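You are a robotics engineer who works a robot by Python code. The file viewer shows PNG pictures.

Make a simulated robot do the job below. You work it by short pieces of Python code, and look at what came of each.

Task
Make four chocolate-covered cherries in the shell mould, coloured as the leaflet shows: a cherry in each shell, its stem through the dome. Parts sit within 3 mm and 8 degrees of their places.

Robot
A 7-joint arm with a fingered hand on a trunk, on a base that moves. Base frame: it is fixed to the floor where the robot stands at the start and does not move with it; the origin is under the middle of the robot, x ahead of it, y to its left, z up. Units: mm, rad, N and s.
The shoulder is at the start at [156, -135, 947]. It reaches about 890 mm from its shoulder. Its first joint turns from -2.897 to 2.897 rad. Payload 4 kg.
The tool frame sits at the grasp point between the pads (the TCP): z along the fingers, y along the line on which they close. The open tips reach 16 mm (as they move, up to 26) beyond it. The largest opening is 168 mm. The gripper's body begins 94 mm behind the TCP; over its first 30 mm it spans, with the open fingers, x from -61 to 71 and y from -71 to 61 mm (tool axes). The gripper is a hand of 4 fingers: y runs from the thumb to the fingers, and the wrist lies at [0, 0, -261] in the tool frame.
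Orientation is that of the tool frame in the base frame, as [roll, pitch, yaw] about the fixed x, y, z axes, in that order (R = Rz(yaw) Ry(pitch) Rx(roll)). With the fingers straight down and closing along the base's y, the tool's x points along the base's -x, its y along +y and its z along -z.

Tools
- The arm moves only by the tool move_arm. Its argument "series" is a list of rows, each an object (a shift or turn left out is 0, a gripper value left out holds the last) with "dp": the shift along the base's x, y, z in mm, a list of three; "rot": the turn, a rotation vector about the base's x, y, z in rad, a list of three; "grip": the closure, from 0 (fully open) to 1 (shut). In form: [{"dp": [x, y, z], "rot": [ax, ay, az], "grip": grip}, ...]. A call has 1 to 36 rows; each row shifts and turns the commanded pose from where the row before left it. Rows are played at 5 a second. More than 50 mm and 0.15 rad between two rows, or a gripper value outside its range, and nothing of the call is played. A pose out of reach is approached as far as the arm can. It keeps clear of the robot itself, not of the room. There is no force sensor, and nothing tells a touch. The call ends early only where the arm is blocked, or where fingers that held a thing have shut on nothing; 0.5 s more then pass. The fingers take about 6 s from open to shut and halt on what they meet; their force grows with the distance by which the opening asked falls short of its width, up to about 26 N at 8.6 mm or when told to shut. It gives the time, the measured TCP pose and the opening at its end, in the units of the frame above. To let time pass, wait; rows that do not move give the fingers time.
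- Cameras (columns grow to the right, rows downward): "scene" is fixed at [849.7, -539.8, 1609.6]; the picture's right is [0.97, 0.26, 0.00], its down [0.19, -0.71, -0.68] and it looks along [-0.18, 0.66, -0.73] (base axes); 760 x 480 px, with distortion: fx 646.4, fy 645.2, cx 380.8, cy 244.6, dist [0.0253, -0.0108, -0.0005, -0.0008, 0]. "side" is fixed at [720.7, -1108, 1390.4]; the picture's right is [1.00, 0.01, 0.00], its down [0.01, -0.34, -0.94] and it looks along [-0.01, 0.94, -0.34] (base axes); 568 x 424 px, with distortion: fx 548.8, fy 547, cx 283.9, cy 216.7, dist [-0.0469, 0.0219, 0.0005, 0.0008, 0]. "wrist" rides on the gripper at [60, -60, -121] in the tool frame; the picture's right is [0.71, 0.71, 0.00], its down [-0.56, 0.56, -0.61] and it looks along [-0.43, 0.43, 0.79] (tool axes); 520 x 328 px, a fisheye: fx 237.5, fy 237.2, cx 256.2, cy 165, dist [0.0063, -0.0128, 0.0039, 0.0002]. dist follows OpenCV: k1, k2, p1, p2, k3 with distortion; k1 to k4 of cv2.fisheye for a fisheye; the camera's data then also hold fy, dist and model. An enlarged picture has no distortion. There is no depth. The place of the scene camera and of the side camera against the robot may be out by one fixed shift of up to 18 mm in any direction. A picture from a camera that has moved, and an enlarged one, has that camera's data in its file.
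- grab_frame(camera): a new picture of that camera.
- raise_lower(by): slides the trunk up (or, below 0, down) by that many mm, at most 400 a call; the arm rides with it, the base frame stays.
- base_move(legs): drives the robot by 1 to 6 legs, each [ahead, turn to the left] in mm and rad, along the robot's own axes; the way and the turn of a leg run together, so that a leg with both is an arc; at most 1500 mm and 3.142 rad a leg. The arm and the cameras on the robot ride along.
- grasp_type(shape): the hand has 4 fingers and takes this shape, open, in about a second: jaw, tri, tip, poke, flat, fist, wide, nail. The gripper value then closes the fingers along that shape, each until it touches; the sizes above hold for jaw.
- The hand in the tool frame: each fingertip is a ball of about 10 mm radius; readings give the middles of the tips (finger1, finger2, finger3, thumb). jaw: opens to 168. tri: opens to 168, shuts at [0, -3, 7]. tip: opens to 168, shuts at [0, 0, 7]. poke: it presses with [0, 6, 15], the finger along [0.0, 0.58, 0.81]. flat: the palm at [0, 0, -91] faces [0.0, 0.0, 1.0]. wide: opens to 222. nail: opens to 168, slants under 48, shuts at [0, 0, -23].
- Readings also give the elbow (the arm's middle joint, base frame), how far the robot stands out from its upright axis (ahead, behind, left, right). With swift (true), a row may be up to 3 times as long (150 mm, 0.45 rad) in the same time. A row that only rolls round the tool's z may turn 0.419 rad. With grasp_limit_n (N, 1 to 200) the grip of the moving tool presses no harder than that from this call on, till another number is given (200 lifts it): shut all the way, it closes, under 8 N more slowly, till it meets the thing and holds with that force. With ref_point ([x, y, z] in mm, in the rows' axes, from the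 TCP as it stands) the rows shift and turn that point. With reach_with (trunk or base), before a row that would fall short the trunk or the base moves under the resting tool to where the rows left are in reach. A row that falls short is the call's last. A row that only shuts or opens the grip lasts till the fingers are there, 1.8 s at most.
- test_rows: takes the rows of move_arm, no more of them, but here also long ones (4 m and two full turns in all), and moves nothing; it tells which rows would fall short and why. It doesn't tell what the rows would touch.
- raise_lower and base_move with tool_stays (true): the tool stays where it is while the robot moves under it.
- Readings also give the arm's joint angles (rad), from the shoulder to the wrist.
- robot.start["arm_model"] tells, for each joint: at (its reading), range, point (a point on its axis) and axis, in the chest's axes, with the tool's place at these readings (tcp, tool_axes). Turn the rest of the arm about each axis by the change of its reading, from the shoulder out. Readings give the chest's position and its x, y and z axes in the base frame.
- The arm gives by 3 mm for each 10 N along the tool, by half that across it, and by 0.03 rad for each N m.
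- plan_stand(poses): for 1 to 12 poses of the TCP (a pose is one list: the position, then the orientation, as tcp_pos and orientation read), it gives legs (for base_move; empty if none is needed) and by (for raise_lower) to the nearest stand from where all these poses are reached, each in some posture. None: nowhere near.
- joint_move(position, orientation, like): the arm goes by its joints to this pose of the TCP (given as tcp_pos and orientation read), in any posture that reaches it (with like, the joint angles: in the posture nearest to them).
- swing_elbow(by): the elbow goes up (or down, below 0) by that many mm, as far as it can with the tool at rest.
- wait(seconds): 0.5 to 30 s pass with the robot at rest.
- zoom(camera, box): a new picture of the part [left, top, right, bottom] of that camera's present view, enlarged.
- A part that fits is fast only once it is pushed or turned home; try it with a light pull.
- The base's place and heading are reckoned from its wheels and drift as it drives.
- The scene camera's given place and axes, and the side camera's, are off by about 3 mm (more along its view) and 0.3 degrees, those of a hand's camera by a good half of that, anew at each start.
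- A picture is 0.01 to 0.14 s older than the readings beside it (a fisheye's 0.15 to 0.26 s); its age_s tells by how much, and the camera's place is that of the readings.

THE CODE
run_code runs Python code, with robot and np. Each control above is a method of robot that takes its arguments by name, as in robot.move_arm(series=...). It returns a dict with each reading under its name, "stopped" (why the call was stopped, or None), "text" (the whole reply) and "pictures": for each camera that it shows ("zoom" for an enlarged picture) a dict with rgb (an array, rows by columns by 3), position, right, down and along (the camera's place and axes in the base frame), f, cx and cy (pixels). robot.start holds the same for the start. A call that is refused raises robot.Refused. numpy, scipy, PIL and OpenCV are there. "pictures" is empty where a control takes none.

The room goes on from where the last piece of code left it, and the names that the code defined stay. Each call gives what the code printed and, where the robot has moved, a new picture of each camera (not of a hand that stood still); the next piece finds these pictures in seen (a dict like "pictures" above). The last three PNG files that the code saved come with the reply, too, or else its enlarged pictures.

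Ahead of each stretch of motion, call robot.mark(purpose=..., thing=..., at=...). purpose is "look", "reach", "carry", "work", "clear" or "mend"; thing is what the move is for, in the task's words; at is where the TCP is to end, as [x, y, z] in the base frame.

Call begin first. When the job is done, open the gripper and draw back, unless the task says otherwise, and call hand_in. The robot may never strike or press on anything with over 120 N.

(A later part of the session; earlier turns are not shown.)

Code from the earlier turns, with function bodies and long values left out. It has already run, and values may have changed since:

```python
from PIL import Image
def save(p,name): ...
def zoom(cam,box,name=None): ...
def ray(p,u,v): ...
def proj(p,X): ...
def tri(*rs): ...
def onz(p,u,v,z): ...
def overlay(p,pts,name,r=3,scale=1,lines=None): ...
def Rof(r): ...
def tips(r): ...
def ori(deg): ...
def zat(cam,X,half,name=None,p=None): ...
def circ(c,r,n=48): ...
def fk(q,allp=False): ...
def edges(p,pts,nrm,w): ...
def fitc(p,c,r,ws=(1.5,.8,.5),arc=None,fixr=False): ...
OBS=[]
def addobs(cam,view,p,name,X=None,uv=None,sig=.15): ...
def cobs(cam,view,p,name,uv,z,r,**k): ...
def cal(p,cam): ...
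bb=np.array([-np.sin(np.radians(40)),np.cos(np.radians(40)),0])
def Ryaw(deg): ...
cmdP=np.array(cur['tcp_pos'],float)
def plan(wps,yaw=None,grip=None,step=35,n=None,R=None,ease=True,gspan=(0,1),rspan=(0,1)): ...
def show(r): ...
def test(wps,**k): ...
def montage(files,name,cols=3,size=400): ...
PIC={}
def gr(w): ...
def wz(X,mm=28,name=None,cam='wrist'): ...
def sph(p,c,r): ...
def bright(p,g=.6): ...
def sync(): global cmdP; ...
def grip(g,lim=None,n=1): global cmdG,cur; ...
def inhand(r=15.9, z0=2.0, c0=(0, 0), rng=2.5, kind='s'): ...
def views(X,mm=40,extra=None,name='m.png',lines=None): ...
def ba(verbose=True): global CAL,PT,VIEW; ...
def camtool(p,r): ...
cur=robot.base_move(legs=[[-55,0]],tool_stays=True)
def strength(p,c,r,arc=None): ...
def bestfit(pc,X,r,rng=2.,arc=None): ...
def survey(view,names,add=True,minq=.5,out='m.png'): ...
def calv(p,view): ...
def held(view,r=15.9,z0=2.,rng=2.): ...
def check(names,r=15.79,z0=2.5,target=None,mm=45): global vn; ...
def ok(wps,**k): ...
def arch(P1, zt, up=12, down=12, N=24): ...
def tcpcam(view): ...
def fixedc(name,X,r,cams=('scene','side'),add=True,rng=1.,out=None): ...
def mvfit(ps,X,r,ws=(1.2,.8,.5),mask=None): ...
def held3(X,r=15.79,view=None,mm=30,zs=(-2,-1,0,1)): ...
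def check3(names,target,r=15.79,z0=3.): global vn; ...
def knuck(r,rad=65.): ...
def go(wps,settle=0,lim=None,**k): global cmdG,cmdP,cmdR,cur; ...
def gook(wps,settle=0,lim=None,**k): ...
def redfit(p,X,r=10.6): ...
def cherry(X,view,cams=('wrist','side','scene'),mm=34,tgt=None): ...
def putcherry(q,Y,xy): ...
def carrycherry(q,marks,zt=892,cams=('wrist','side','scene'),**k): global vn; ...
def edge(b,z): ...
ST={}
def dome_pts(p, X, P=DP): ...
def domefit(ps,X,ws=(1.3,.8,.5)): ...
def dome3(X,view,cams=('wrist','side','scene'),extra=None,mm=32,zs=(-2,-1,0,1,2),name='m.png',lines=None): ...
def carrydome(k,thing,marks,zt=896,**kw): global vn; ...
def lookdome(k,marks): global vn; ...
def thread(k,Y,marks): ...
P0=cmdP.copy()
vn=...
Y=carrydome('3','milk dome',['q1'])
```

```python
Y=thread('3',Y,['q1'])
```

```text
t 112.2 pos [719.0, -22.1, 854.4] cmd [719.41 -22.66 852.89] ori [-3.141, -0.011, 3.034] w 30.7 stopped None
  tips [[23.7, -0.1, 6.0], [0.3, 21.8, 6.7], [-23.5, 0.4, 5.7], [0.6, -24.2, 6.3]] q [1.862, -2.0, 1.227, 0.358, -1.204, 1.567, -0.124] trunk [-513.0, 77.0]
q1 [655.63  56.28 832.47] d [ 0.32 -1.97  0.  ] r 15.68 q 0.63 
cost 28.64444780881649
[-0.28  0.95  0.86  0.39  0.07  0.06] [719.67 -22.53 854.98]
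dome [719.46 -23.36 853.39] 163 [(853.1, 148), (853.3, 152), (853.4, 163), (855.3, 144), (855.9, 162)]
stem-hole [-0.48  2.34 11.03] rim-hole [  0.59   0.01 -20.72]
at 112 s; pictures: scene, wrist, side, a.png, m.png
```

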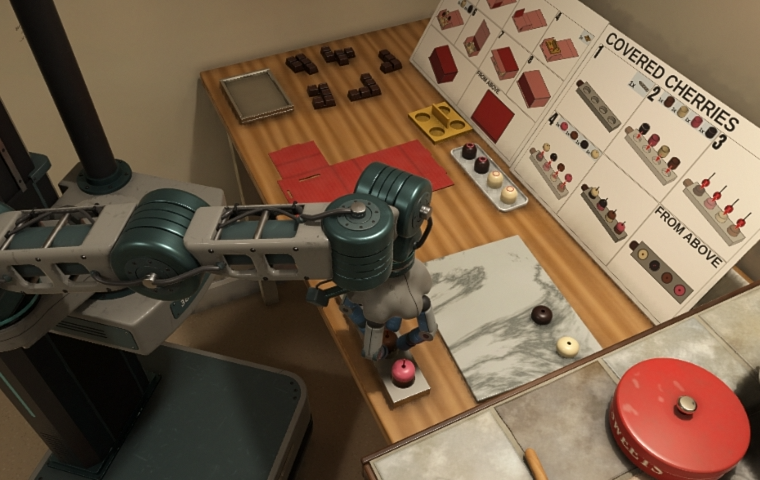

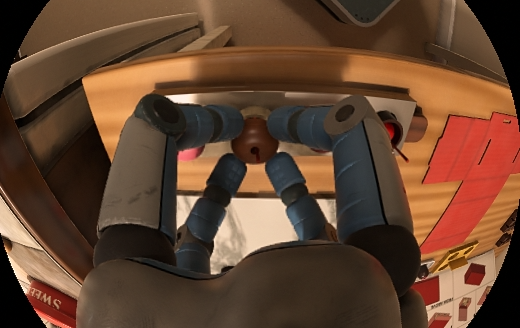

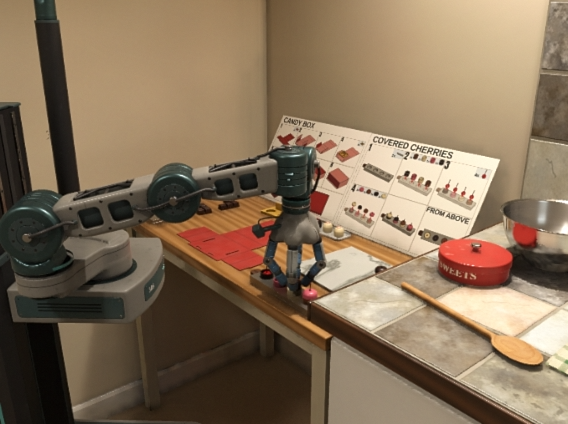

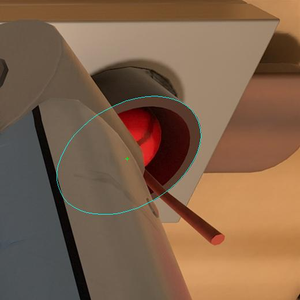

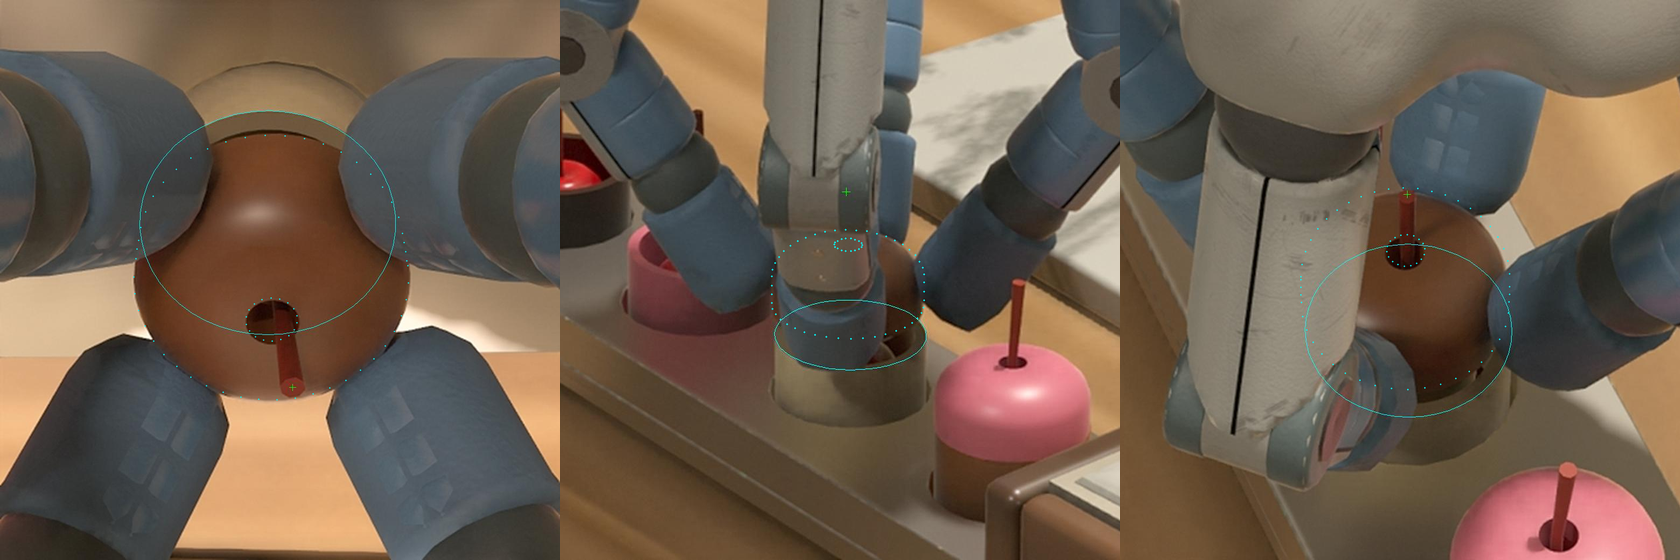

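```python
P0=cmdP.copy()
gook([P0+[.4,0,-1.5],P0+[.4,0,-7.3]],n=3,settle=1)
Y=lookdome('3',['q1'])
assert abs(Y[2]-PT['q3'][2]-13.8)<1.3
robot.mark(purpose='clear',thing='milk dome',at=(cmdP+[0,0,40]).tolist())
grip(gr(44))
G=PT['dd']+[-.3,-.6,-1.6]
robot.mark(purpose='reach',thing='dark dome',at=G.tolist())
gook(arch(G,898,up=40,down=26),step=20,settle=2)
vn+=1;survey(vn,['dd'],out=None);ba(False);print(tcpcam(vn),PT['dd'])
print(dome3(PT['q3']+[0,0,13.6],vn,cams=('scene','side'),name='a.png')-PT['q3'])
views(G-[0,0,8],45,extra=tips(cur))
```

```text
t 113.5 pos [718.9, -23.3, 847.3] cmd [719.81 -22.66 845.59] ori [-3.141, -0.011, 3.034] w 30.7 stopped None
  tips [[23.7, -0.1, 6.0], [0.3, 21.8, 6.7], [-23.5, 0.4, 5.7], [0.6, -24.2, 6.3]] q [1.869, -2.007, 1.255, 0.328, -1.21, 1.567, -0.12] trunk [-513.0, 77.0]
q1 [654.41  58.23 832.43] d [-0.9   0.04  0.  ] r 15.81 q 0.75 
cost 28.989620350587195
[ 0.79 -0.04 -0.04 -0.02 -0.17 -0.17] [719.87 -23.29 847.3 ]
dome [719.46 -24.22 846.48] 198 [(846.4, 195), (846.5, 191), (846.5, 198), (846.5, 193), (847.4, 175)]
stem-hole [-0.5   3.2  17.94] rim-hole [  0.57   0.87 -13.81]
t 114.5 pos [718.1, -22.4, 846.1] cmd [719.81 -22.66 845.59] ori [-3.141, -0.011, 3.034] w 44.0 stopped None
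  tips [[31.2, 0.2, 5.7], [0.2, 30.9, 6.6], [-32.4, 0.3, 6.9], [-1.0, -31.6, 7.2]] q [1.869, -2.007, 1.257, 0.326, -1.21, 1.567, -0.12] trunk [-513.0, 77.0]
t 118.6 pos [928.9, 98.9, 828.4] cmd [928.33  97.88 826.32] ori [-3.141, -0.011, 3.034] w 44.0 stopped None
  tips [[31.2, 0.2, 5.7], [0.2, 30.9, 6.6], [-30.6, -0.2, 5.3], [-1.0, -31.6, 7.2]] q [0.552, -0.827, 1.321, 0.265, -0.653, 1.564, -0.541] trunk [-513.0, 77.0]
dd [929.27  99.2  827.92] d [0.63 0.71 0.  ] r 2.94 q 1.0 
cost 29.25174569560376
[928.33  98.02 827.85] [928.7   98.58 827.94]
dome [719.33 -23.97 846.48] 225 [(846.4, 220), (846.4, 224), (846.4, 223), (846.4, 220), (846.5, 225)]
[-0.72 -0.65 13.82]
at 119 s; pictures: scene, wrist, side, a.png, m.png
```

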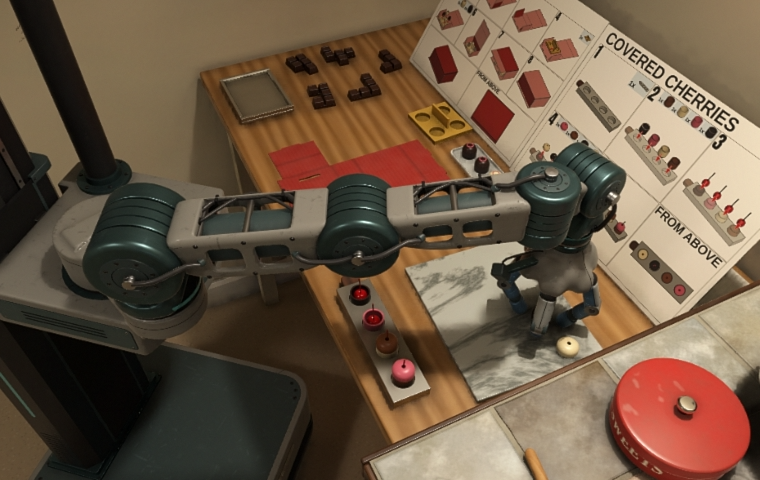

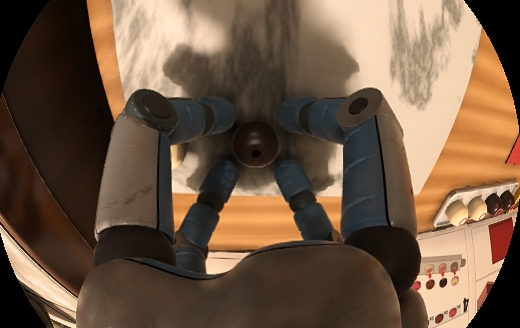

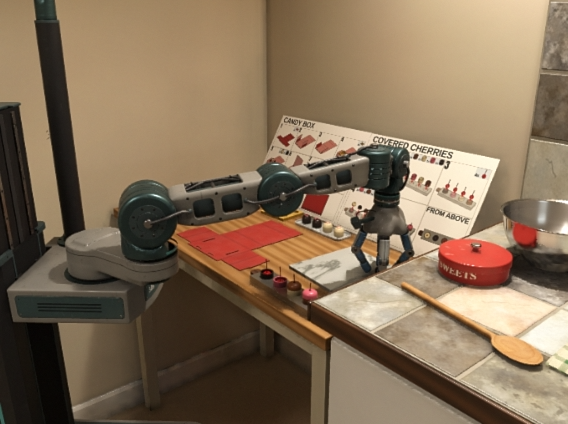

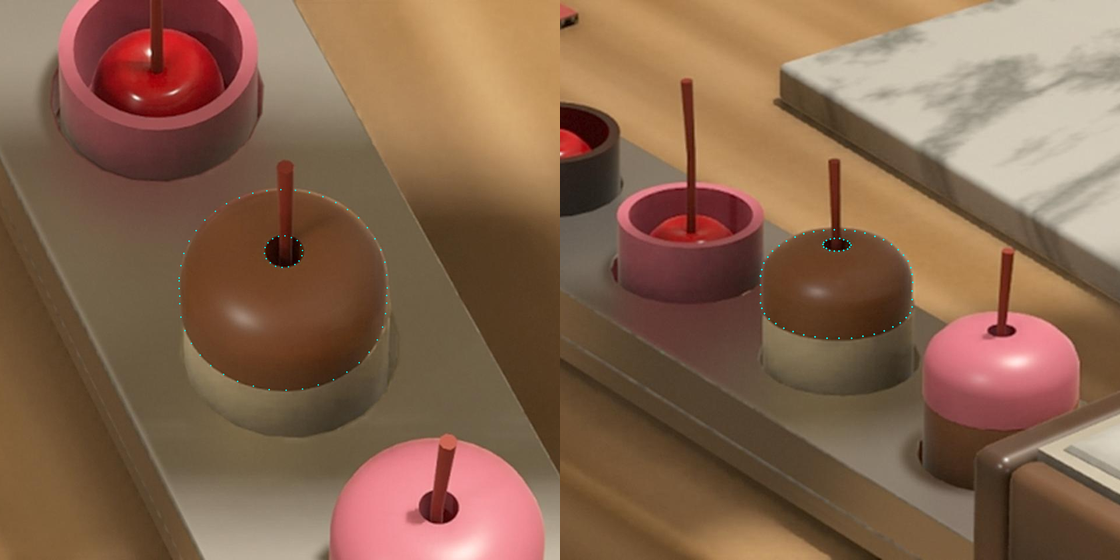

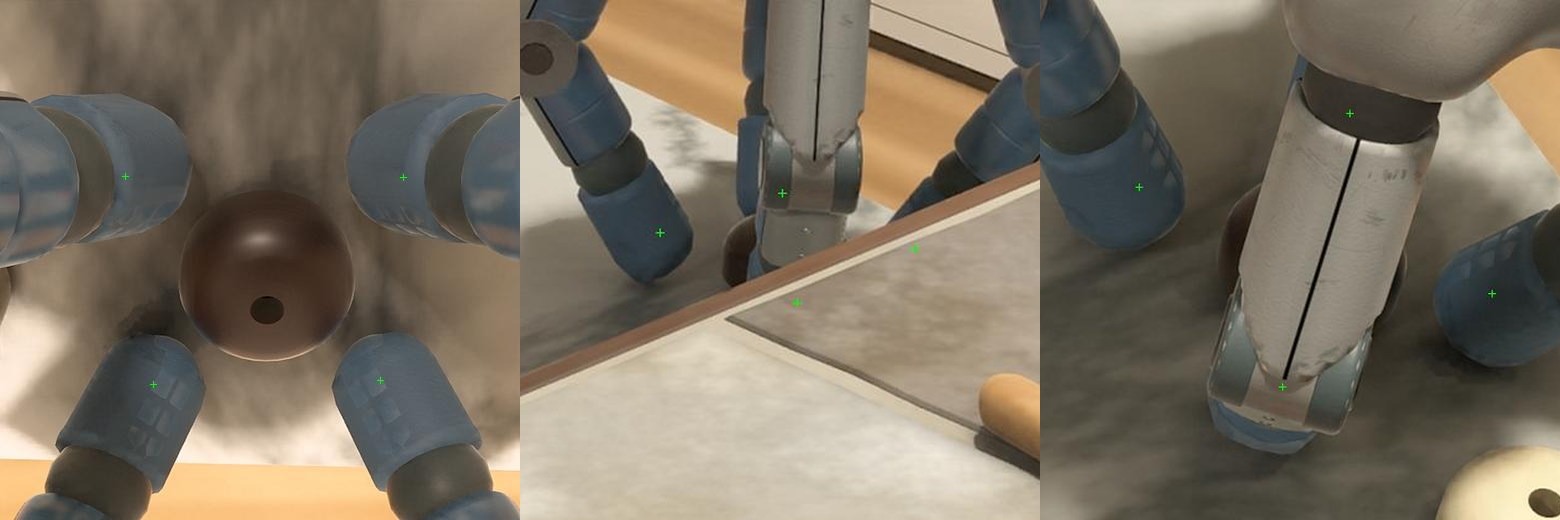

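```python
grip(1,5)
assert 20<cur['width']<34
Y=carrydome('2','dark dome',['q2'])
```

```text
t 120.3 pos [928.8, 98.5, 828.9] cmd [928.33  97.88 826.32] ori [-3.141, -0.011, 3.034] w 24.4 stopped None
  tips [[22.3, 0.8, 6.2], [-0.1, 23.4, 7.0], [-23.0, 0.2, 6.7], [0.1, -21.0, 7.3]] q [0.552, -0.826, 1.321, 0.267, -0.653, 1.564, -0.541] trunk [-513.0, 77.0]
t 124.5 pos [687.3, 17.0, 885.8] cmd [686.56  16.69 884.5 ] ori [-3.141, -0.011, 3.034] w 23.7 stopped None
  tips [[22.3, 0.8, 6.2], [-0.1, 23.4, 7.0], [-23.0, 0.2, 6.7], [0.1, -21.0, 7.3]] q [1.916, -2.136, 1.105, 0.478, -1.251, 1.566, 0.002] trunk [-513.0, 77.0]
q2 [689.96  19.6  832.52] d [2.13 1.9  0.  ] r 15.79 q 0.33 REJ
cost 29.25174569560376
Traceback (most recent call last):
  File "code62", line 4, in <module>
    Y=carrydome('2','dark dome',['q2'])
  File "code55", line 49, in carrydome
    return lookdome(k,marks)
  File "code55", line 52, in lookdome
    vn+=1;survey(vn,marks,out='a.png');ba(False);print(VIEW[vn],tcpcam(vn))
                                                       ~~~~^^^^
KeyError: 35
at 125 s; pictures: scene, wrist, side, a.png
```

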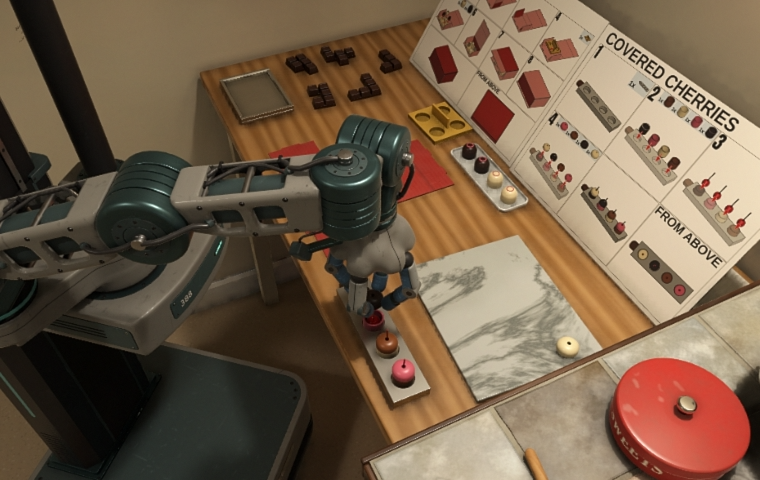

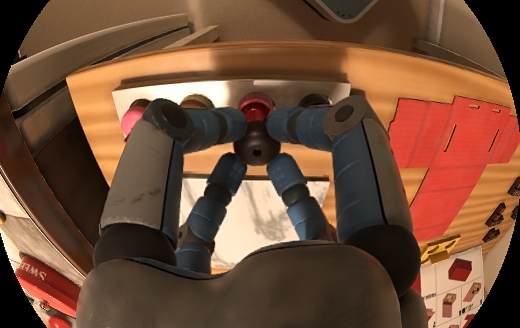

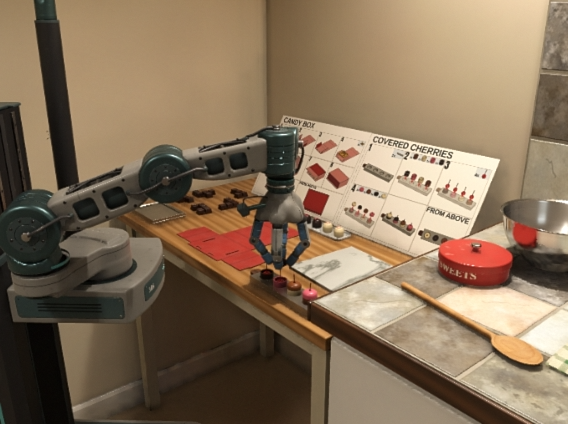

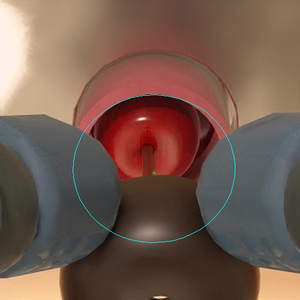

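```python
key=[k for k in PIC if k[1]=='q3'][0]
c,RI,ql=bestfit(calv(PIC[key],key[0]),PT['q3'],13.35,rng=.3);print('inner r',RI,c-PT['q3'],ql)
def lookdome(k,marks,outer=False):
    global vn
    vn+=1;n='q'+k;p=wz(PT[n]);pc=cal(p,'wrist');best=None;arc=[(180,258)] if outer else [(150,288)]
    for dx in (-2,0,2):
        for dy in (-2,0,2):
            c,rr,ql=fitc(pc,PT[n]+[dx,dy,0],15.79 if outer else RI,ws=(1.2,.8,.5),arc=arc,fixr=True)
            sc=strength(pc,c,RI,arc)+strength(pc,c,15.79,arc)
            if best is None or sc>best[0]:best=(sc,c,ql)
    _,c,ql=best;print('rim',c-PT[n],ql);addobs('wrist',vn,p,n,uv=proj(pc,c)[0],sig=.3)
    ba(False);print(VIEW[vn],tcpcam(vn))
    Y=dome3(tcpcam(vn)-[0,0,.7],vn,extra=[PT['q'+k]+ST[k]],lines=[circ(PT['q'+k],15.79)]);print('stem-hole',PT['q'+k]+ST[k]-Y,'rim-hole',PT['q'+k]-Y);return Y
Y=lookdome('2',[])
```

```text
inner r 13.419125760905935 [ 0.02 -0.03  0.  ] 1.0
rim [0.35 0.11 0.  ] 1.0
cost 29.295823482285954
[-0.24 -0.05 -0.11 -0.03  0.08  0.02] [687.22  16.9  885.32]
dome [687.16  18.19 883.98] 209 [(884.0, 209), (884.0, 203), (884.0, 203), (884.0, 204), (884.1, 198)]
stem-hole [ -0.09  -0.91 -19.51] rim-hole [  0.68  -0.51 -51.45]
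at 125 s; pictures: m.png
```

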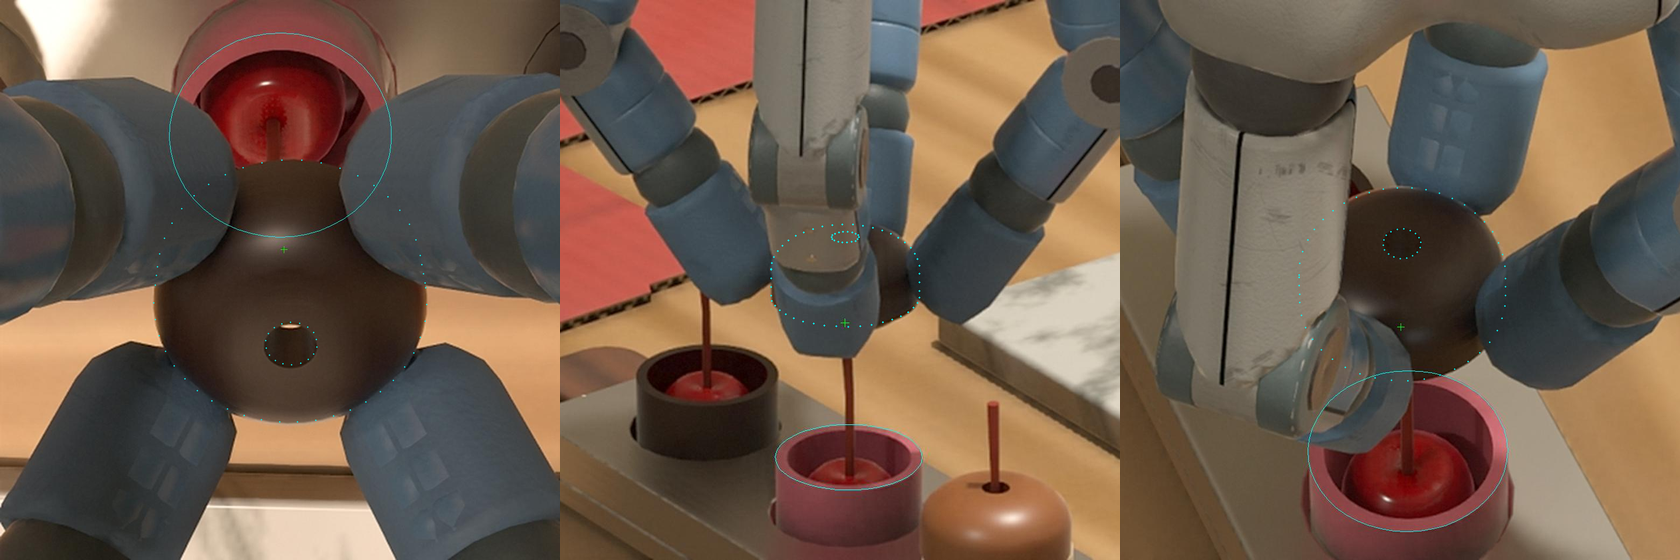

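```python
def thread(k,Y):
    tip=PT['q'+k]+ST[k]*[.7,.7,1]-Y;rim=PT['q'+k]-Y;P0=cmdP.copy()
    gook([P0+[tip[0],tip[1],-5],P0+[tip[0],tip[1],tip[2]-2],P0+[rim[0],rim[1],rim[2]+20.5]],step=5,settle=1)
    return lookdome(k,[],outer=True)
Y=thread('2',Y)
```

```text
t 126.3 pos [687.1, 15.5, 853.4] cmd [687.24  16.18 853.55] ori [-3.141, -0.011, 3.034] w 23.7 stopped None
  tips [[22.3, 0.8, 6.2], [-0.3, 23.0, 7.6], [-23.0, 0.2, 6.7], [0.1, -21.0, 7.3]] q [1.967, -2.171, 1.227, 0.358, -1.281, 1.567, 0.019] trunk [-513.0, 77.0]
rim [-0.36 -0.22  0.  ] 0.717948717948718
cost 29.353567249312157
[ 0.24  0.13  0.16  0.05 -0.07 -0.01] [687.1   15.81 855.24]
dome [687.48  17.26 852.62] 145 [(852.6, 145), (852.7, 144), (852.7, 144), (854.6, 143), (856.8, 131)]
stem-hole [-0.42  0.02 11.83] rim-hole [  0.35   0.42 -20.11]
at 126 s; pictures: scene, wrist, side, m.png
```

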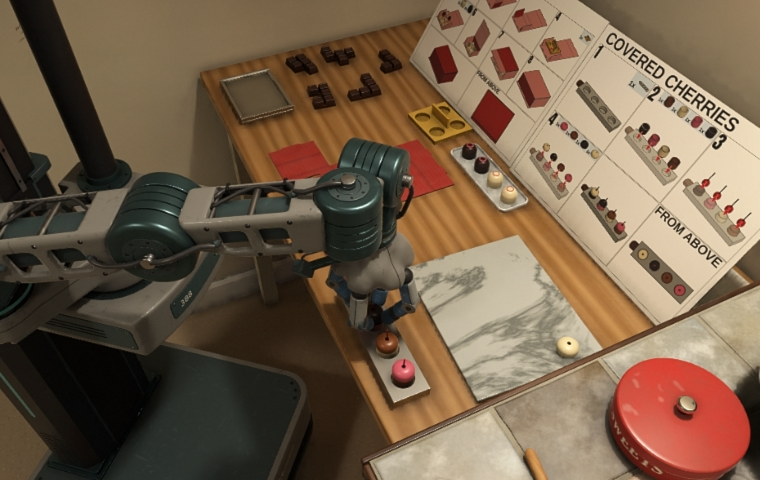

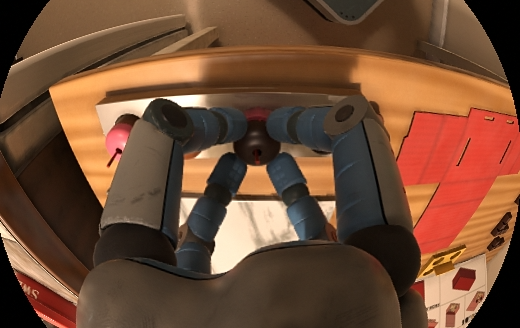

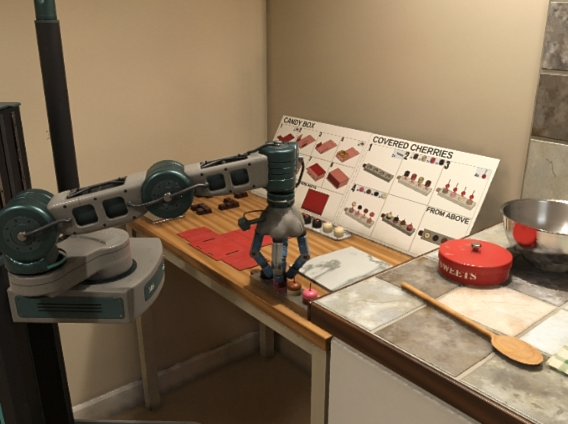

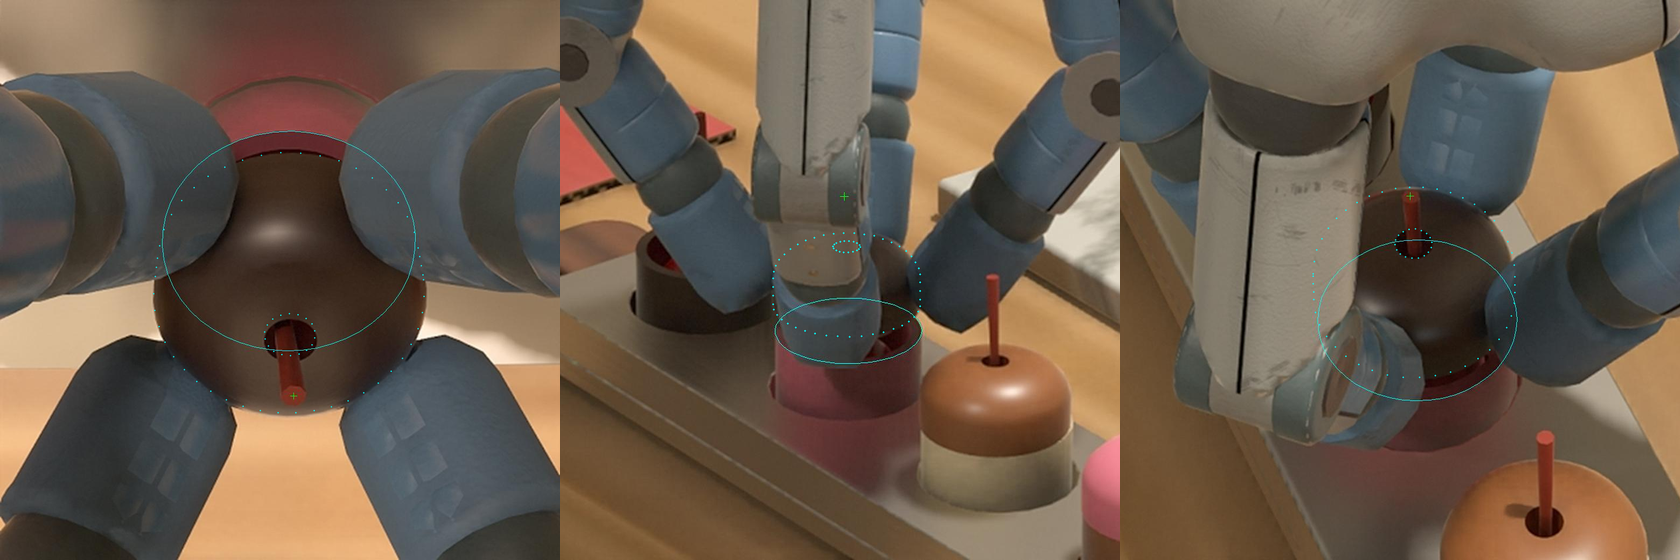

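```python
P0=cmdP.copy()
gook([P0+[.25,.35,-1.5],P0+[.25,.35,-7.1]],n=3,settle=1)
Y=dome3(PT['q2']+[0,0,13.8],vn,cams=('scene','side'),name='_x.jpg');print(Y-PT['q2'])
assert abs(Y[2]-PT['q2'][2]-13.8)<1.5
robot.mark(purpose='clear',thing='dark dome',at=(cmdP+[0,0,40]).tolist())
grip(gr(42))
G=PT['dw']+[-.3,-.3,-1.3]+bb*1.0
robot.mark(purpose='reach',thing='white dome',at=G.tolist())
gook(arch(G,898,up=40,down=22),yaw=-5,step=20,settle=2)
vn+=1;survey(vn,['dw'],out=None);ba(False);print(tcpcam(vn),PT['dw'])
print(dome3(PT['q2']+[0,0,13.6],vn,cams=('scene','side'),name='a.png')-PT['q2'])
views(G-[0,0,8],45,extra=tips(cur))
```

```text
t 127.1 pos [686.2, 15.6, 848.1] cmd [687.49  16.53 846.45] ori [-3.141, -0.011, 3.034] w 23.7 stopped None
  tips [[22.3, 0.8, 6.2], [-0.3, 23.0, 7.6], [-23.0, 0.2, 6.7], [0.1, -21.0, 7.3]] q [1.974, -2.178, 1.251, 0.332, -1.286, 1.567, 0.023] trunk [-513.0, 77.0]
dome [687.72  15.78 847.53] 114 [(846.3, 108), (846.3, 106), (847.0, 93), (847.5, 114), (847.6, 108)]
[-0.11 -1.91 15.01]
t 128.4 pos [686.3, 15.6, 848.2] cmd [687.49  16.53 846.45] ori [-3.141, -0.011, 3.034] w 43.0 stopped None
  tips [[30.1, 0.4, 6.2], [0.6, 30.9, 7.0], [-31.0, 0.8, 7.5], [0.4, -30.9, 7.6]] q [1.974, -2.178, 1.251, 0.332, -1.286, 1.567, 0.023] trunk [-513.0, 77.0]
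t 133.1 pos [968.6, 50.9, 828.2] cmd [969.1   50.66 826.57] ori [3.14, -0.006, 3.051] w 42.4 stopped None
  tips [[30.0, 0.8, 6.3], [-0.6, 30.1, 7.2], [-30.2, 0.5, 5.6], [0.4, -30.9, 7.6]] q [0.339, -0.464, 1.328, 0.253, -0.602, 1.566, -0.757] trunk [-513.0, 77.0]
dw [970.34  49.55 827.87] d [ 0.3  -0.65  0.  ] r 2.92 q 0.94 
cost 29.555407207228374
[969.25  50.61 827.82] [970.11  50.13 827.84]
dome [687.67  16.44 846.39] 243 [(846.4, 214), (846.4, 215), (846.4, 241), (846.4, 243), (846.4, 243)]
[-0.18 -1.25 13.91]
at 133 s; pictures: scene, wrist, side, a.png, m.png
```

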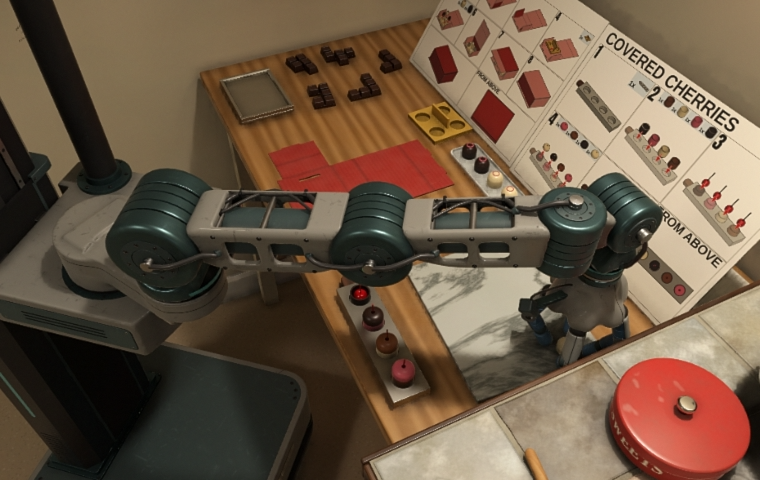

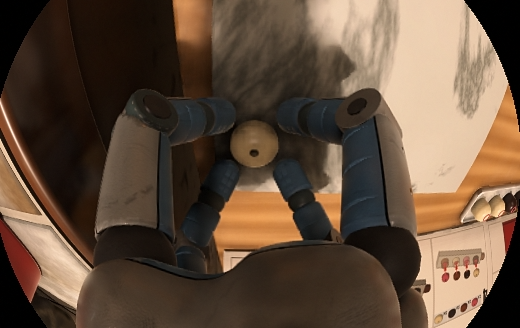

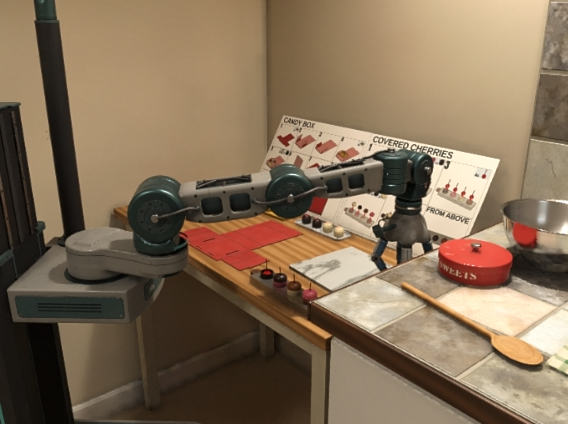

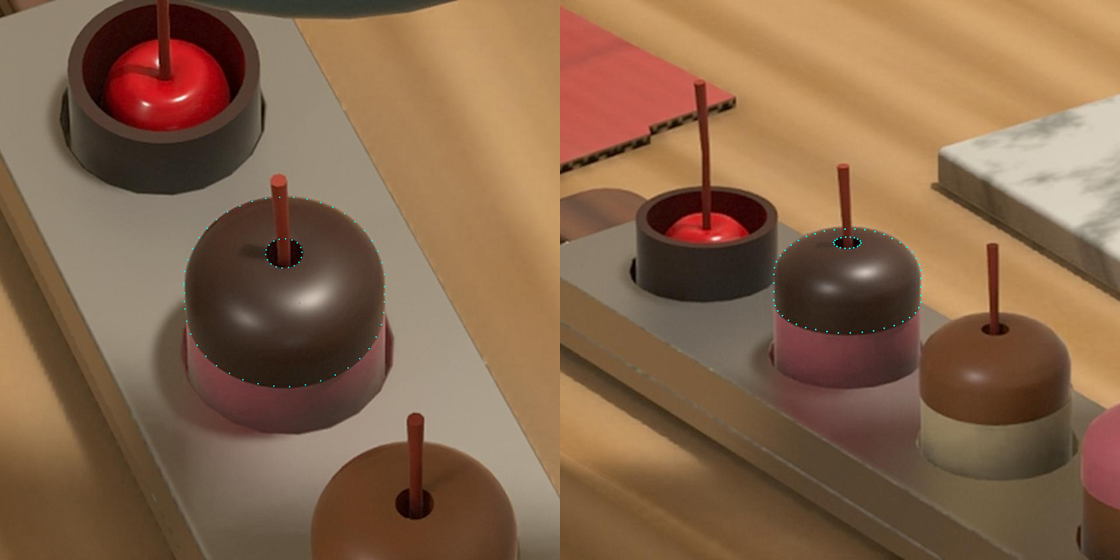

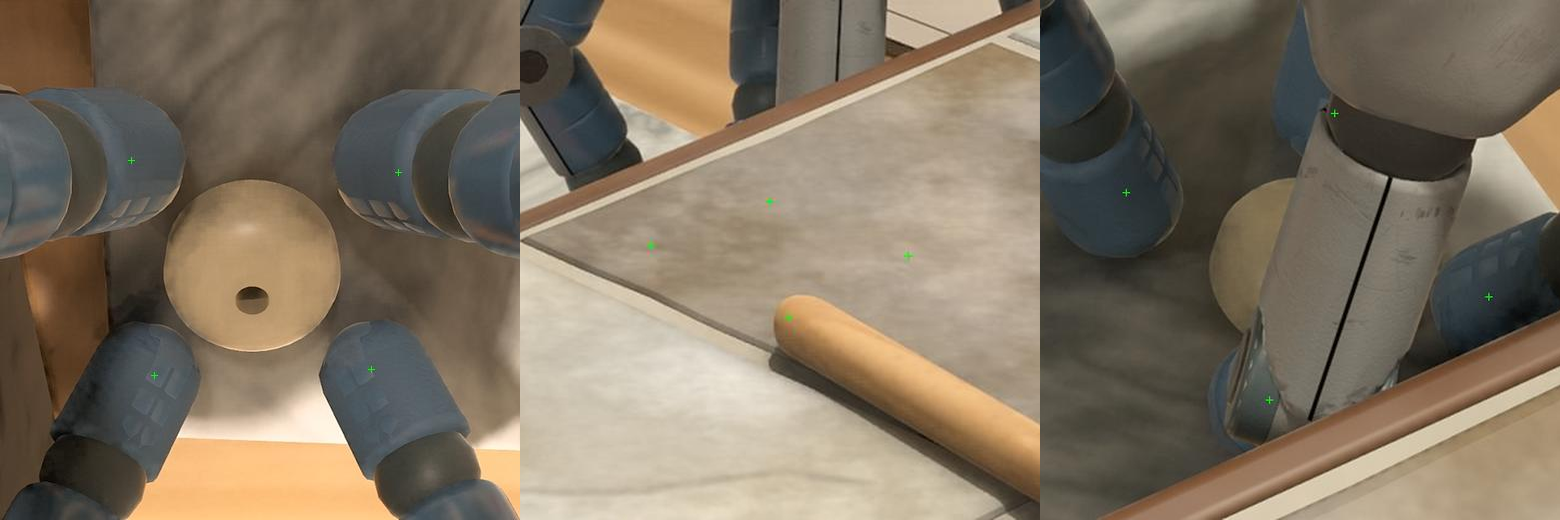

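```python
grip(1,5)
assert 20<cur['width']<34
Y=carrydome('1','white dome',[])
```

```text
t 134.7 pos [968.7, 50.7, 828.6] cmd [969.1   50.66 826.57] ori [-3.141, -0.005, 3.05] w 25.1 stopped None
  tips [[22.0, -0.2, 6.7], [0.1, 23.1, 6.7], [-23.7, -0.3, 7.0], [0.5, -22.6, 8.2]] q [0.344, -0.471, 1.33, 0.25, -0.606, 1.566, -0.752] trunk [-513.0, 77.0]
t 140.0 pos [652.8, 58.3, 884.7] cmd [653.66  58.82 884.5 ] ori [3.139, -0.009, 3.051] w 24.3 stopped None
  tips [[22.0, -0.2, 6.7], [0.9, 22.8, 8.2], [-23.7, -0.3, 7.0], [0.5, -22.6, 8.2]] q [2.033, -2.327, 1.11, 0.468, -1.29, 1.567, 0.098] trunk [-513.0, 77.0]
rim [-0.14 -0.18  0.  ] 0.9710144927536232
cost 29.575516762686412
[ 0.1   0.13  0.08  0.05 -0.04  0.01] [653.25  57.92 886.79]
dome [654.44  58.89 884.53] 201 [(884.5, 198), (884.5, 201), (884.6, 197), (886.2, 148), (886.7, 156)]
stem-hole [ -0.28   0.51 -20.1 ] rim-hole [  0.86  -0.65 -52.15]
at 140 s; pictures: scene, wrist, side, m.png
```

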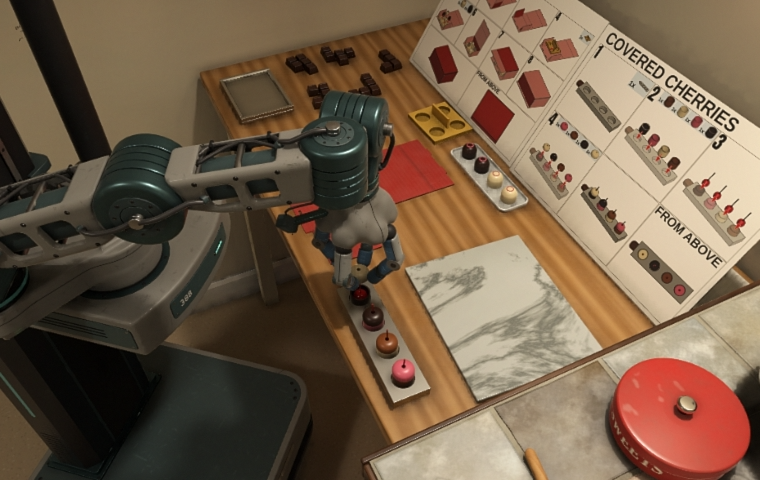

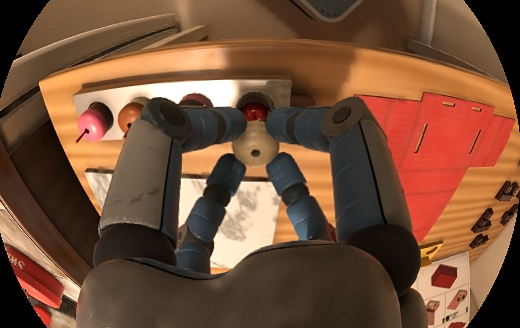

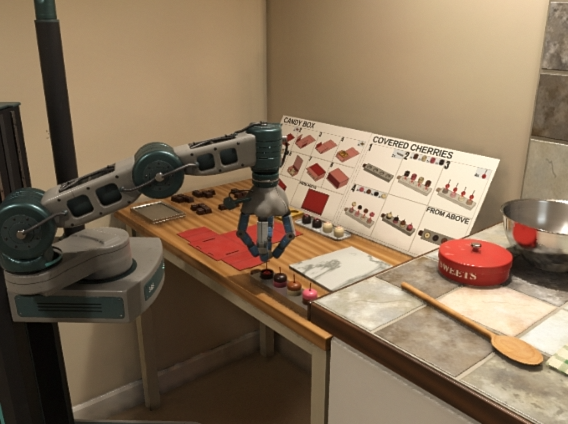

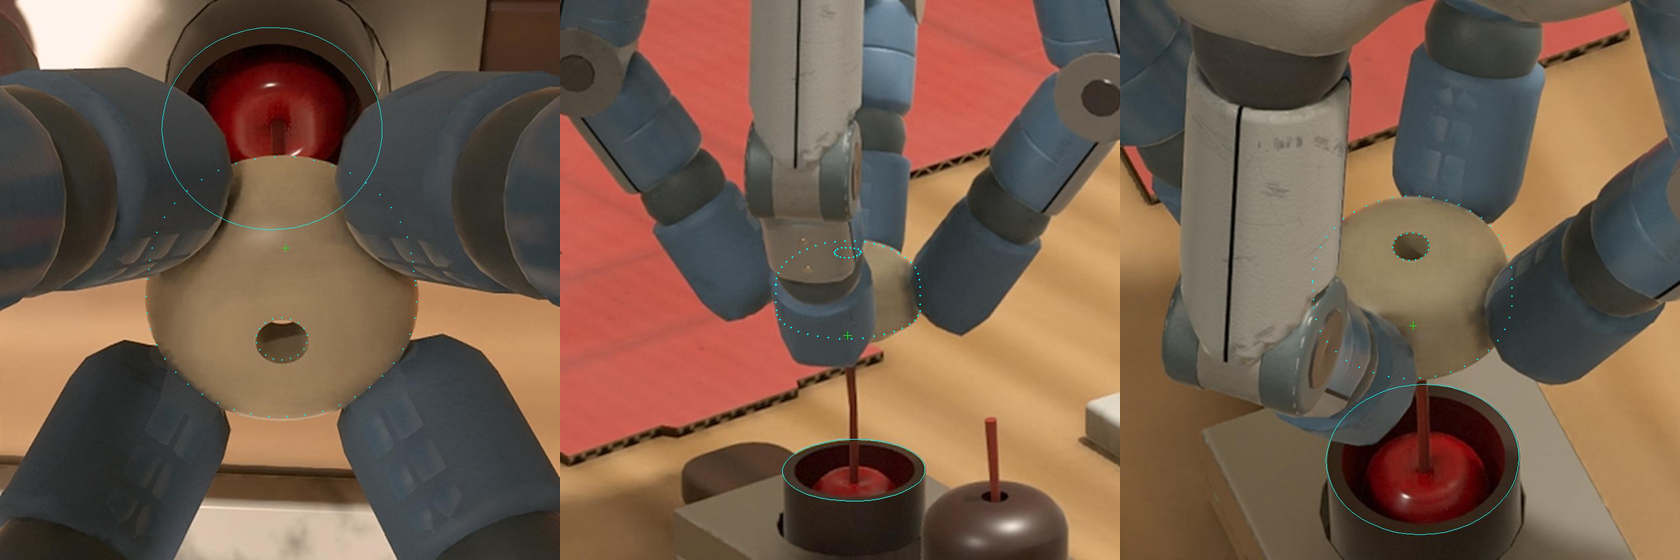

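```python
Y=thread('1',Y)
```

```text
t 142.1 pos [653.5, 57.9, 852.7] cmd [654.52  58.17 852.85] ori [3.139, -0.009, 3.051] w 25.0 stopped None
  tips [[21.9, -0.5, 6.3], [-0.4, 23.0, 7.1], [-23.7, -0.3, 7.0], [0.5, -22.6, 8.2]] q [2.086, -2.361, 1.237, 0.342, -1.328, 1.567, 0.12] trunk [-513.0, 77.0]
rim [2.04 0.23 0.  ] 0.7948717948717948
cost 30.84780921205337
[-1.43 -0.01 -0.58 -0.06  0.35  0.11] [652.83  55.96 853.03]
dome [653.92  56.93 851.34] 145 [(851.3, 140), (851.4, 140), (851.3, 145), (851.6, 142), (853.8, 117)]
stem-hole [ 0.31  2.4  13.21] rim-hole [  1.45   1.24 -18.83]
at 142 s; pictures: scene, wrist, side, m.png
```

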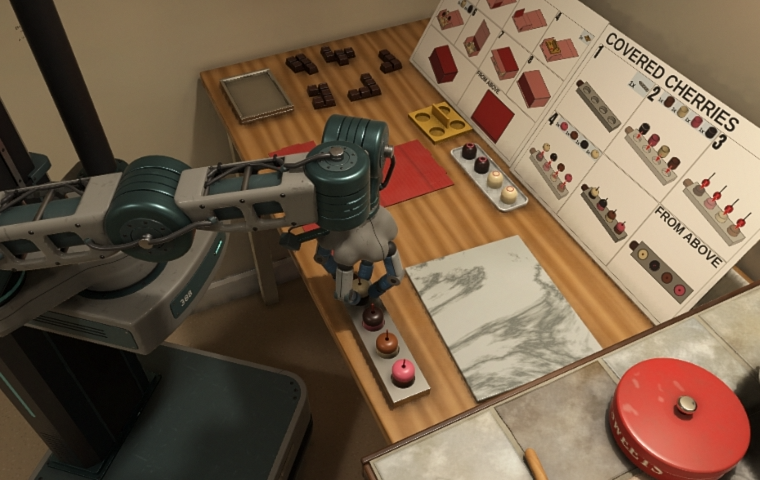

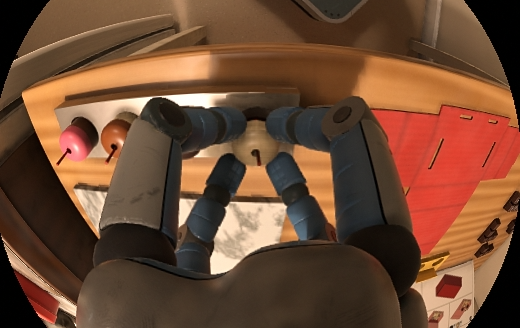

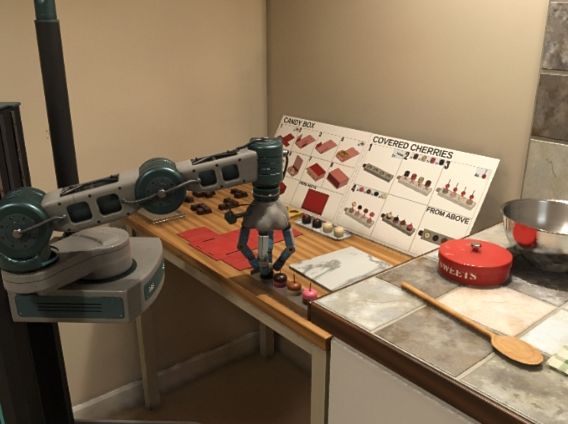

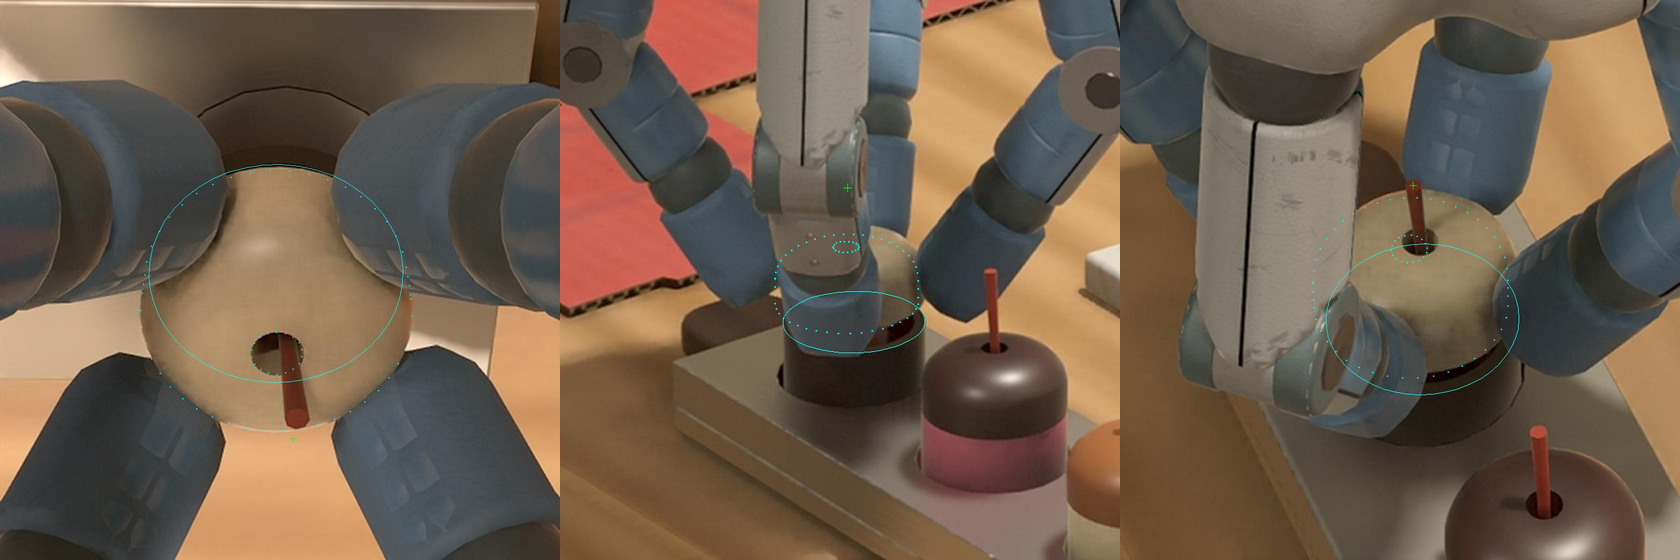

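```python
OBS[:]=[o for o in OBS if not(o['cam']=='wrist' and o['view']==vn)]
p=wz(PT['q1']);pc=cal(p,'wrist');c,rr,ql=fitc(pc,PT['q1']+[0,-1,0],RI,ws=(.8,.5,.4),arc=[(180,258)],fixr=True);print(c-PT['q1'],ql)
addobs('wrist',vn,p,'q1',uv=proj(pc,c)[0],sig=.3);ba(False)
Y=dome3(PT['q1']+[0,0,20],vn,extra=[PT['q1']+ST['1']],lines=[circ(PT['q1'],15.79)]);print(PT['q1']-Y)
```

```text
[-0.03 -1.17  0.  ] 0.6666666666666666
cost 30.082659210602955
dome [655.26  57.84 852.09] 178 [(852.1, 178), (852.1, 171), (852.2, 177), (852.2, 171), (852.7, 169)]
[  0.06   0.29 -19.64]
at 142 s; pictures: m.png
```

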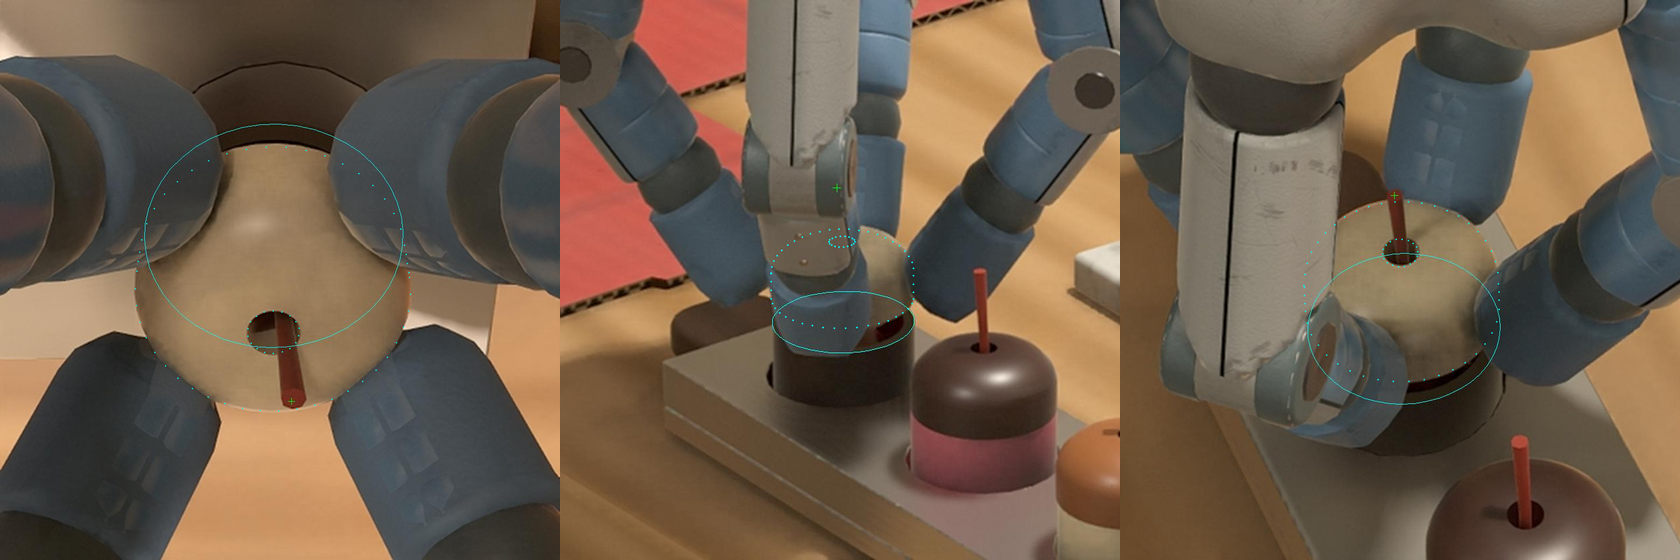

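```python
P0=cmdP.copy()
gook([P0+[0,.55,-1.5],P0+[0,.55,-6.6]],n=3,settle=1)
END=np.array([710,105,985.])
robot.mark(purpose='clear',thing='white dome',at=END.tolist())
grip(gr(44))
gook([cmdP+[0,0,45],cmdP+[6,5,70],END],step=22,grip=0.4,gspan=(.4,1),settle=1)
ims=[]
for k in '1234':
    X=dome3(PT['q'+k]+[0,0,13.8],vn,cams=('scene','side'),name='_x.jpg');ims.append(Image.open('_x.jpg').copy());print(k,'dome vs mould hole',X-PT['h'+k])
montage(ims,'m.png',cols=2,size=800)
q=wz((PT['q2']+PT['q3'])/2+[0,0,0],85,'b.png',cam='side')
q=wz((PT['q2']+PT['q3'])/2+[0,0,0],140,'a.png')
```

```text
t 143.4 pos [652.6, 58.8, 848.2] cmd [654.52  58.72 846.25] ori [3.139, -0.008, 3.051] w 25.0 stopped None
  tips [[21.9, -0.5, 6.3], [-0.4, 23.0, 7.1], [-23.7, -0.3, 7.0], [0.5, -22.6, 8.2]] q [2.093, -2.37, 1.262, 0.316, -1.333, 1.567, 0.126] trunk [-513.0, 77.0]
t 144.4 pos [652.6, 58.8, 847.8] cmd [654.52  58.72 846.25] ori [3.139, -0.009, 3.051] w 44.8 stopped None
  tips [[31.1, 0.3, 6.5], [0.1, 31.9, 6.3], [-31.3, 0.0, 5.8], [-0.4, -31.5, 7.0]] q [2.093, -2.37, 1.264, 0.316, -1.333, 1.567, 0.126] trunk [-513.0, 77.0]
t 146.5 pos [708.6, 107.0, 985.6] cmd [710. 105. 985.] ori [3.139, -0.009, 3.051] w 100.5 stopped None
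  tips [[59.9, 0.0, 7.7], [0.7, 58.9, 6.1], [-59.0, -0.5, 7.2], [-0.6, -59.3, 6.5]] q [1.216, -1.71, 0.656, 0.925, -0.89, 1.564, -0.101] trunk [-513.0, 77.0]
dome [654.99  59.06 846.48] 205 [(846.2, 200), (846.5, 205), (846.5, 193), (846.5, 194), (846.5, 193)]
1 dome vs mould hole [ 0.15  0.55 27.08]
dome [687.65  16.54 846.22] 243 [(846.2, 240), (846.2, 243), (846.2, 242), (846.3, 231), (846.4, 239)]
2 dome vs mould hole [ 0.15 -1.3  26.77]
dome [719.33 -23.91 846.38] 251 [(846.4, 232), (846.4, 251), (846.4, 249), (846.5, 249), (846.5, 250)]
3 dome vs mould hole [-0.77 -1.29 26.95]
dome [752.63 -61.73 846.63] 231 [(846.6, 231), (846.7, 226), (846.7, 226), (846.7, 228), (846.7, 227)]
4 dome vs mould hole [-0.12  1.36 27.2 ]
at 147 s; pictures: scene, wrist, side, m.png, b.png, a.png
```

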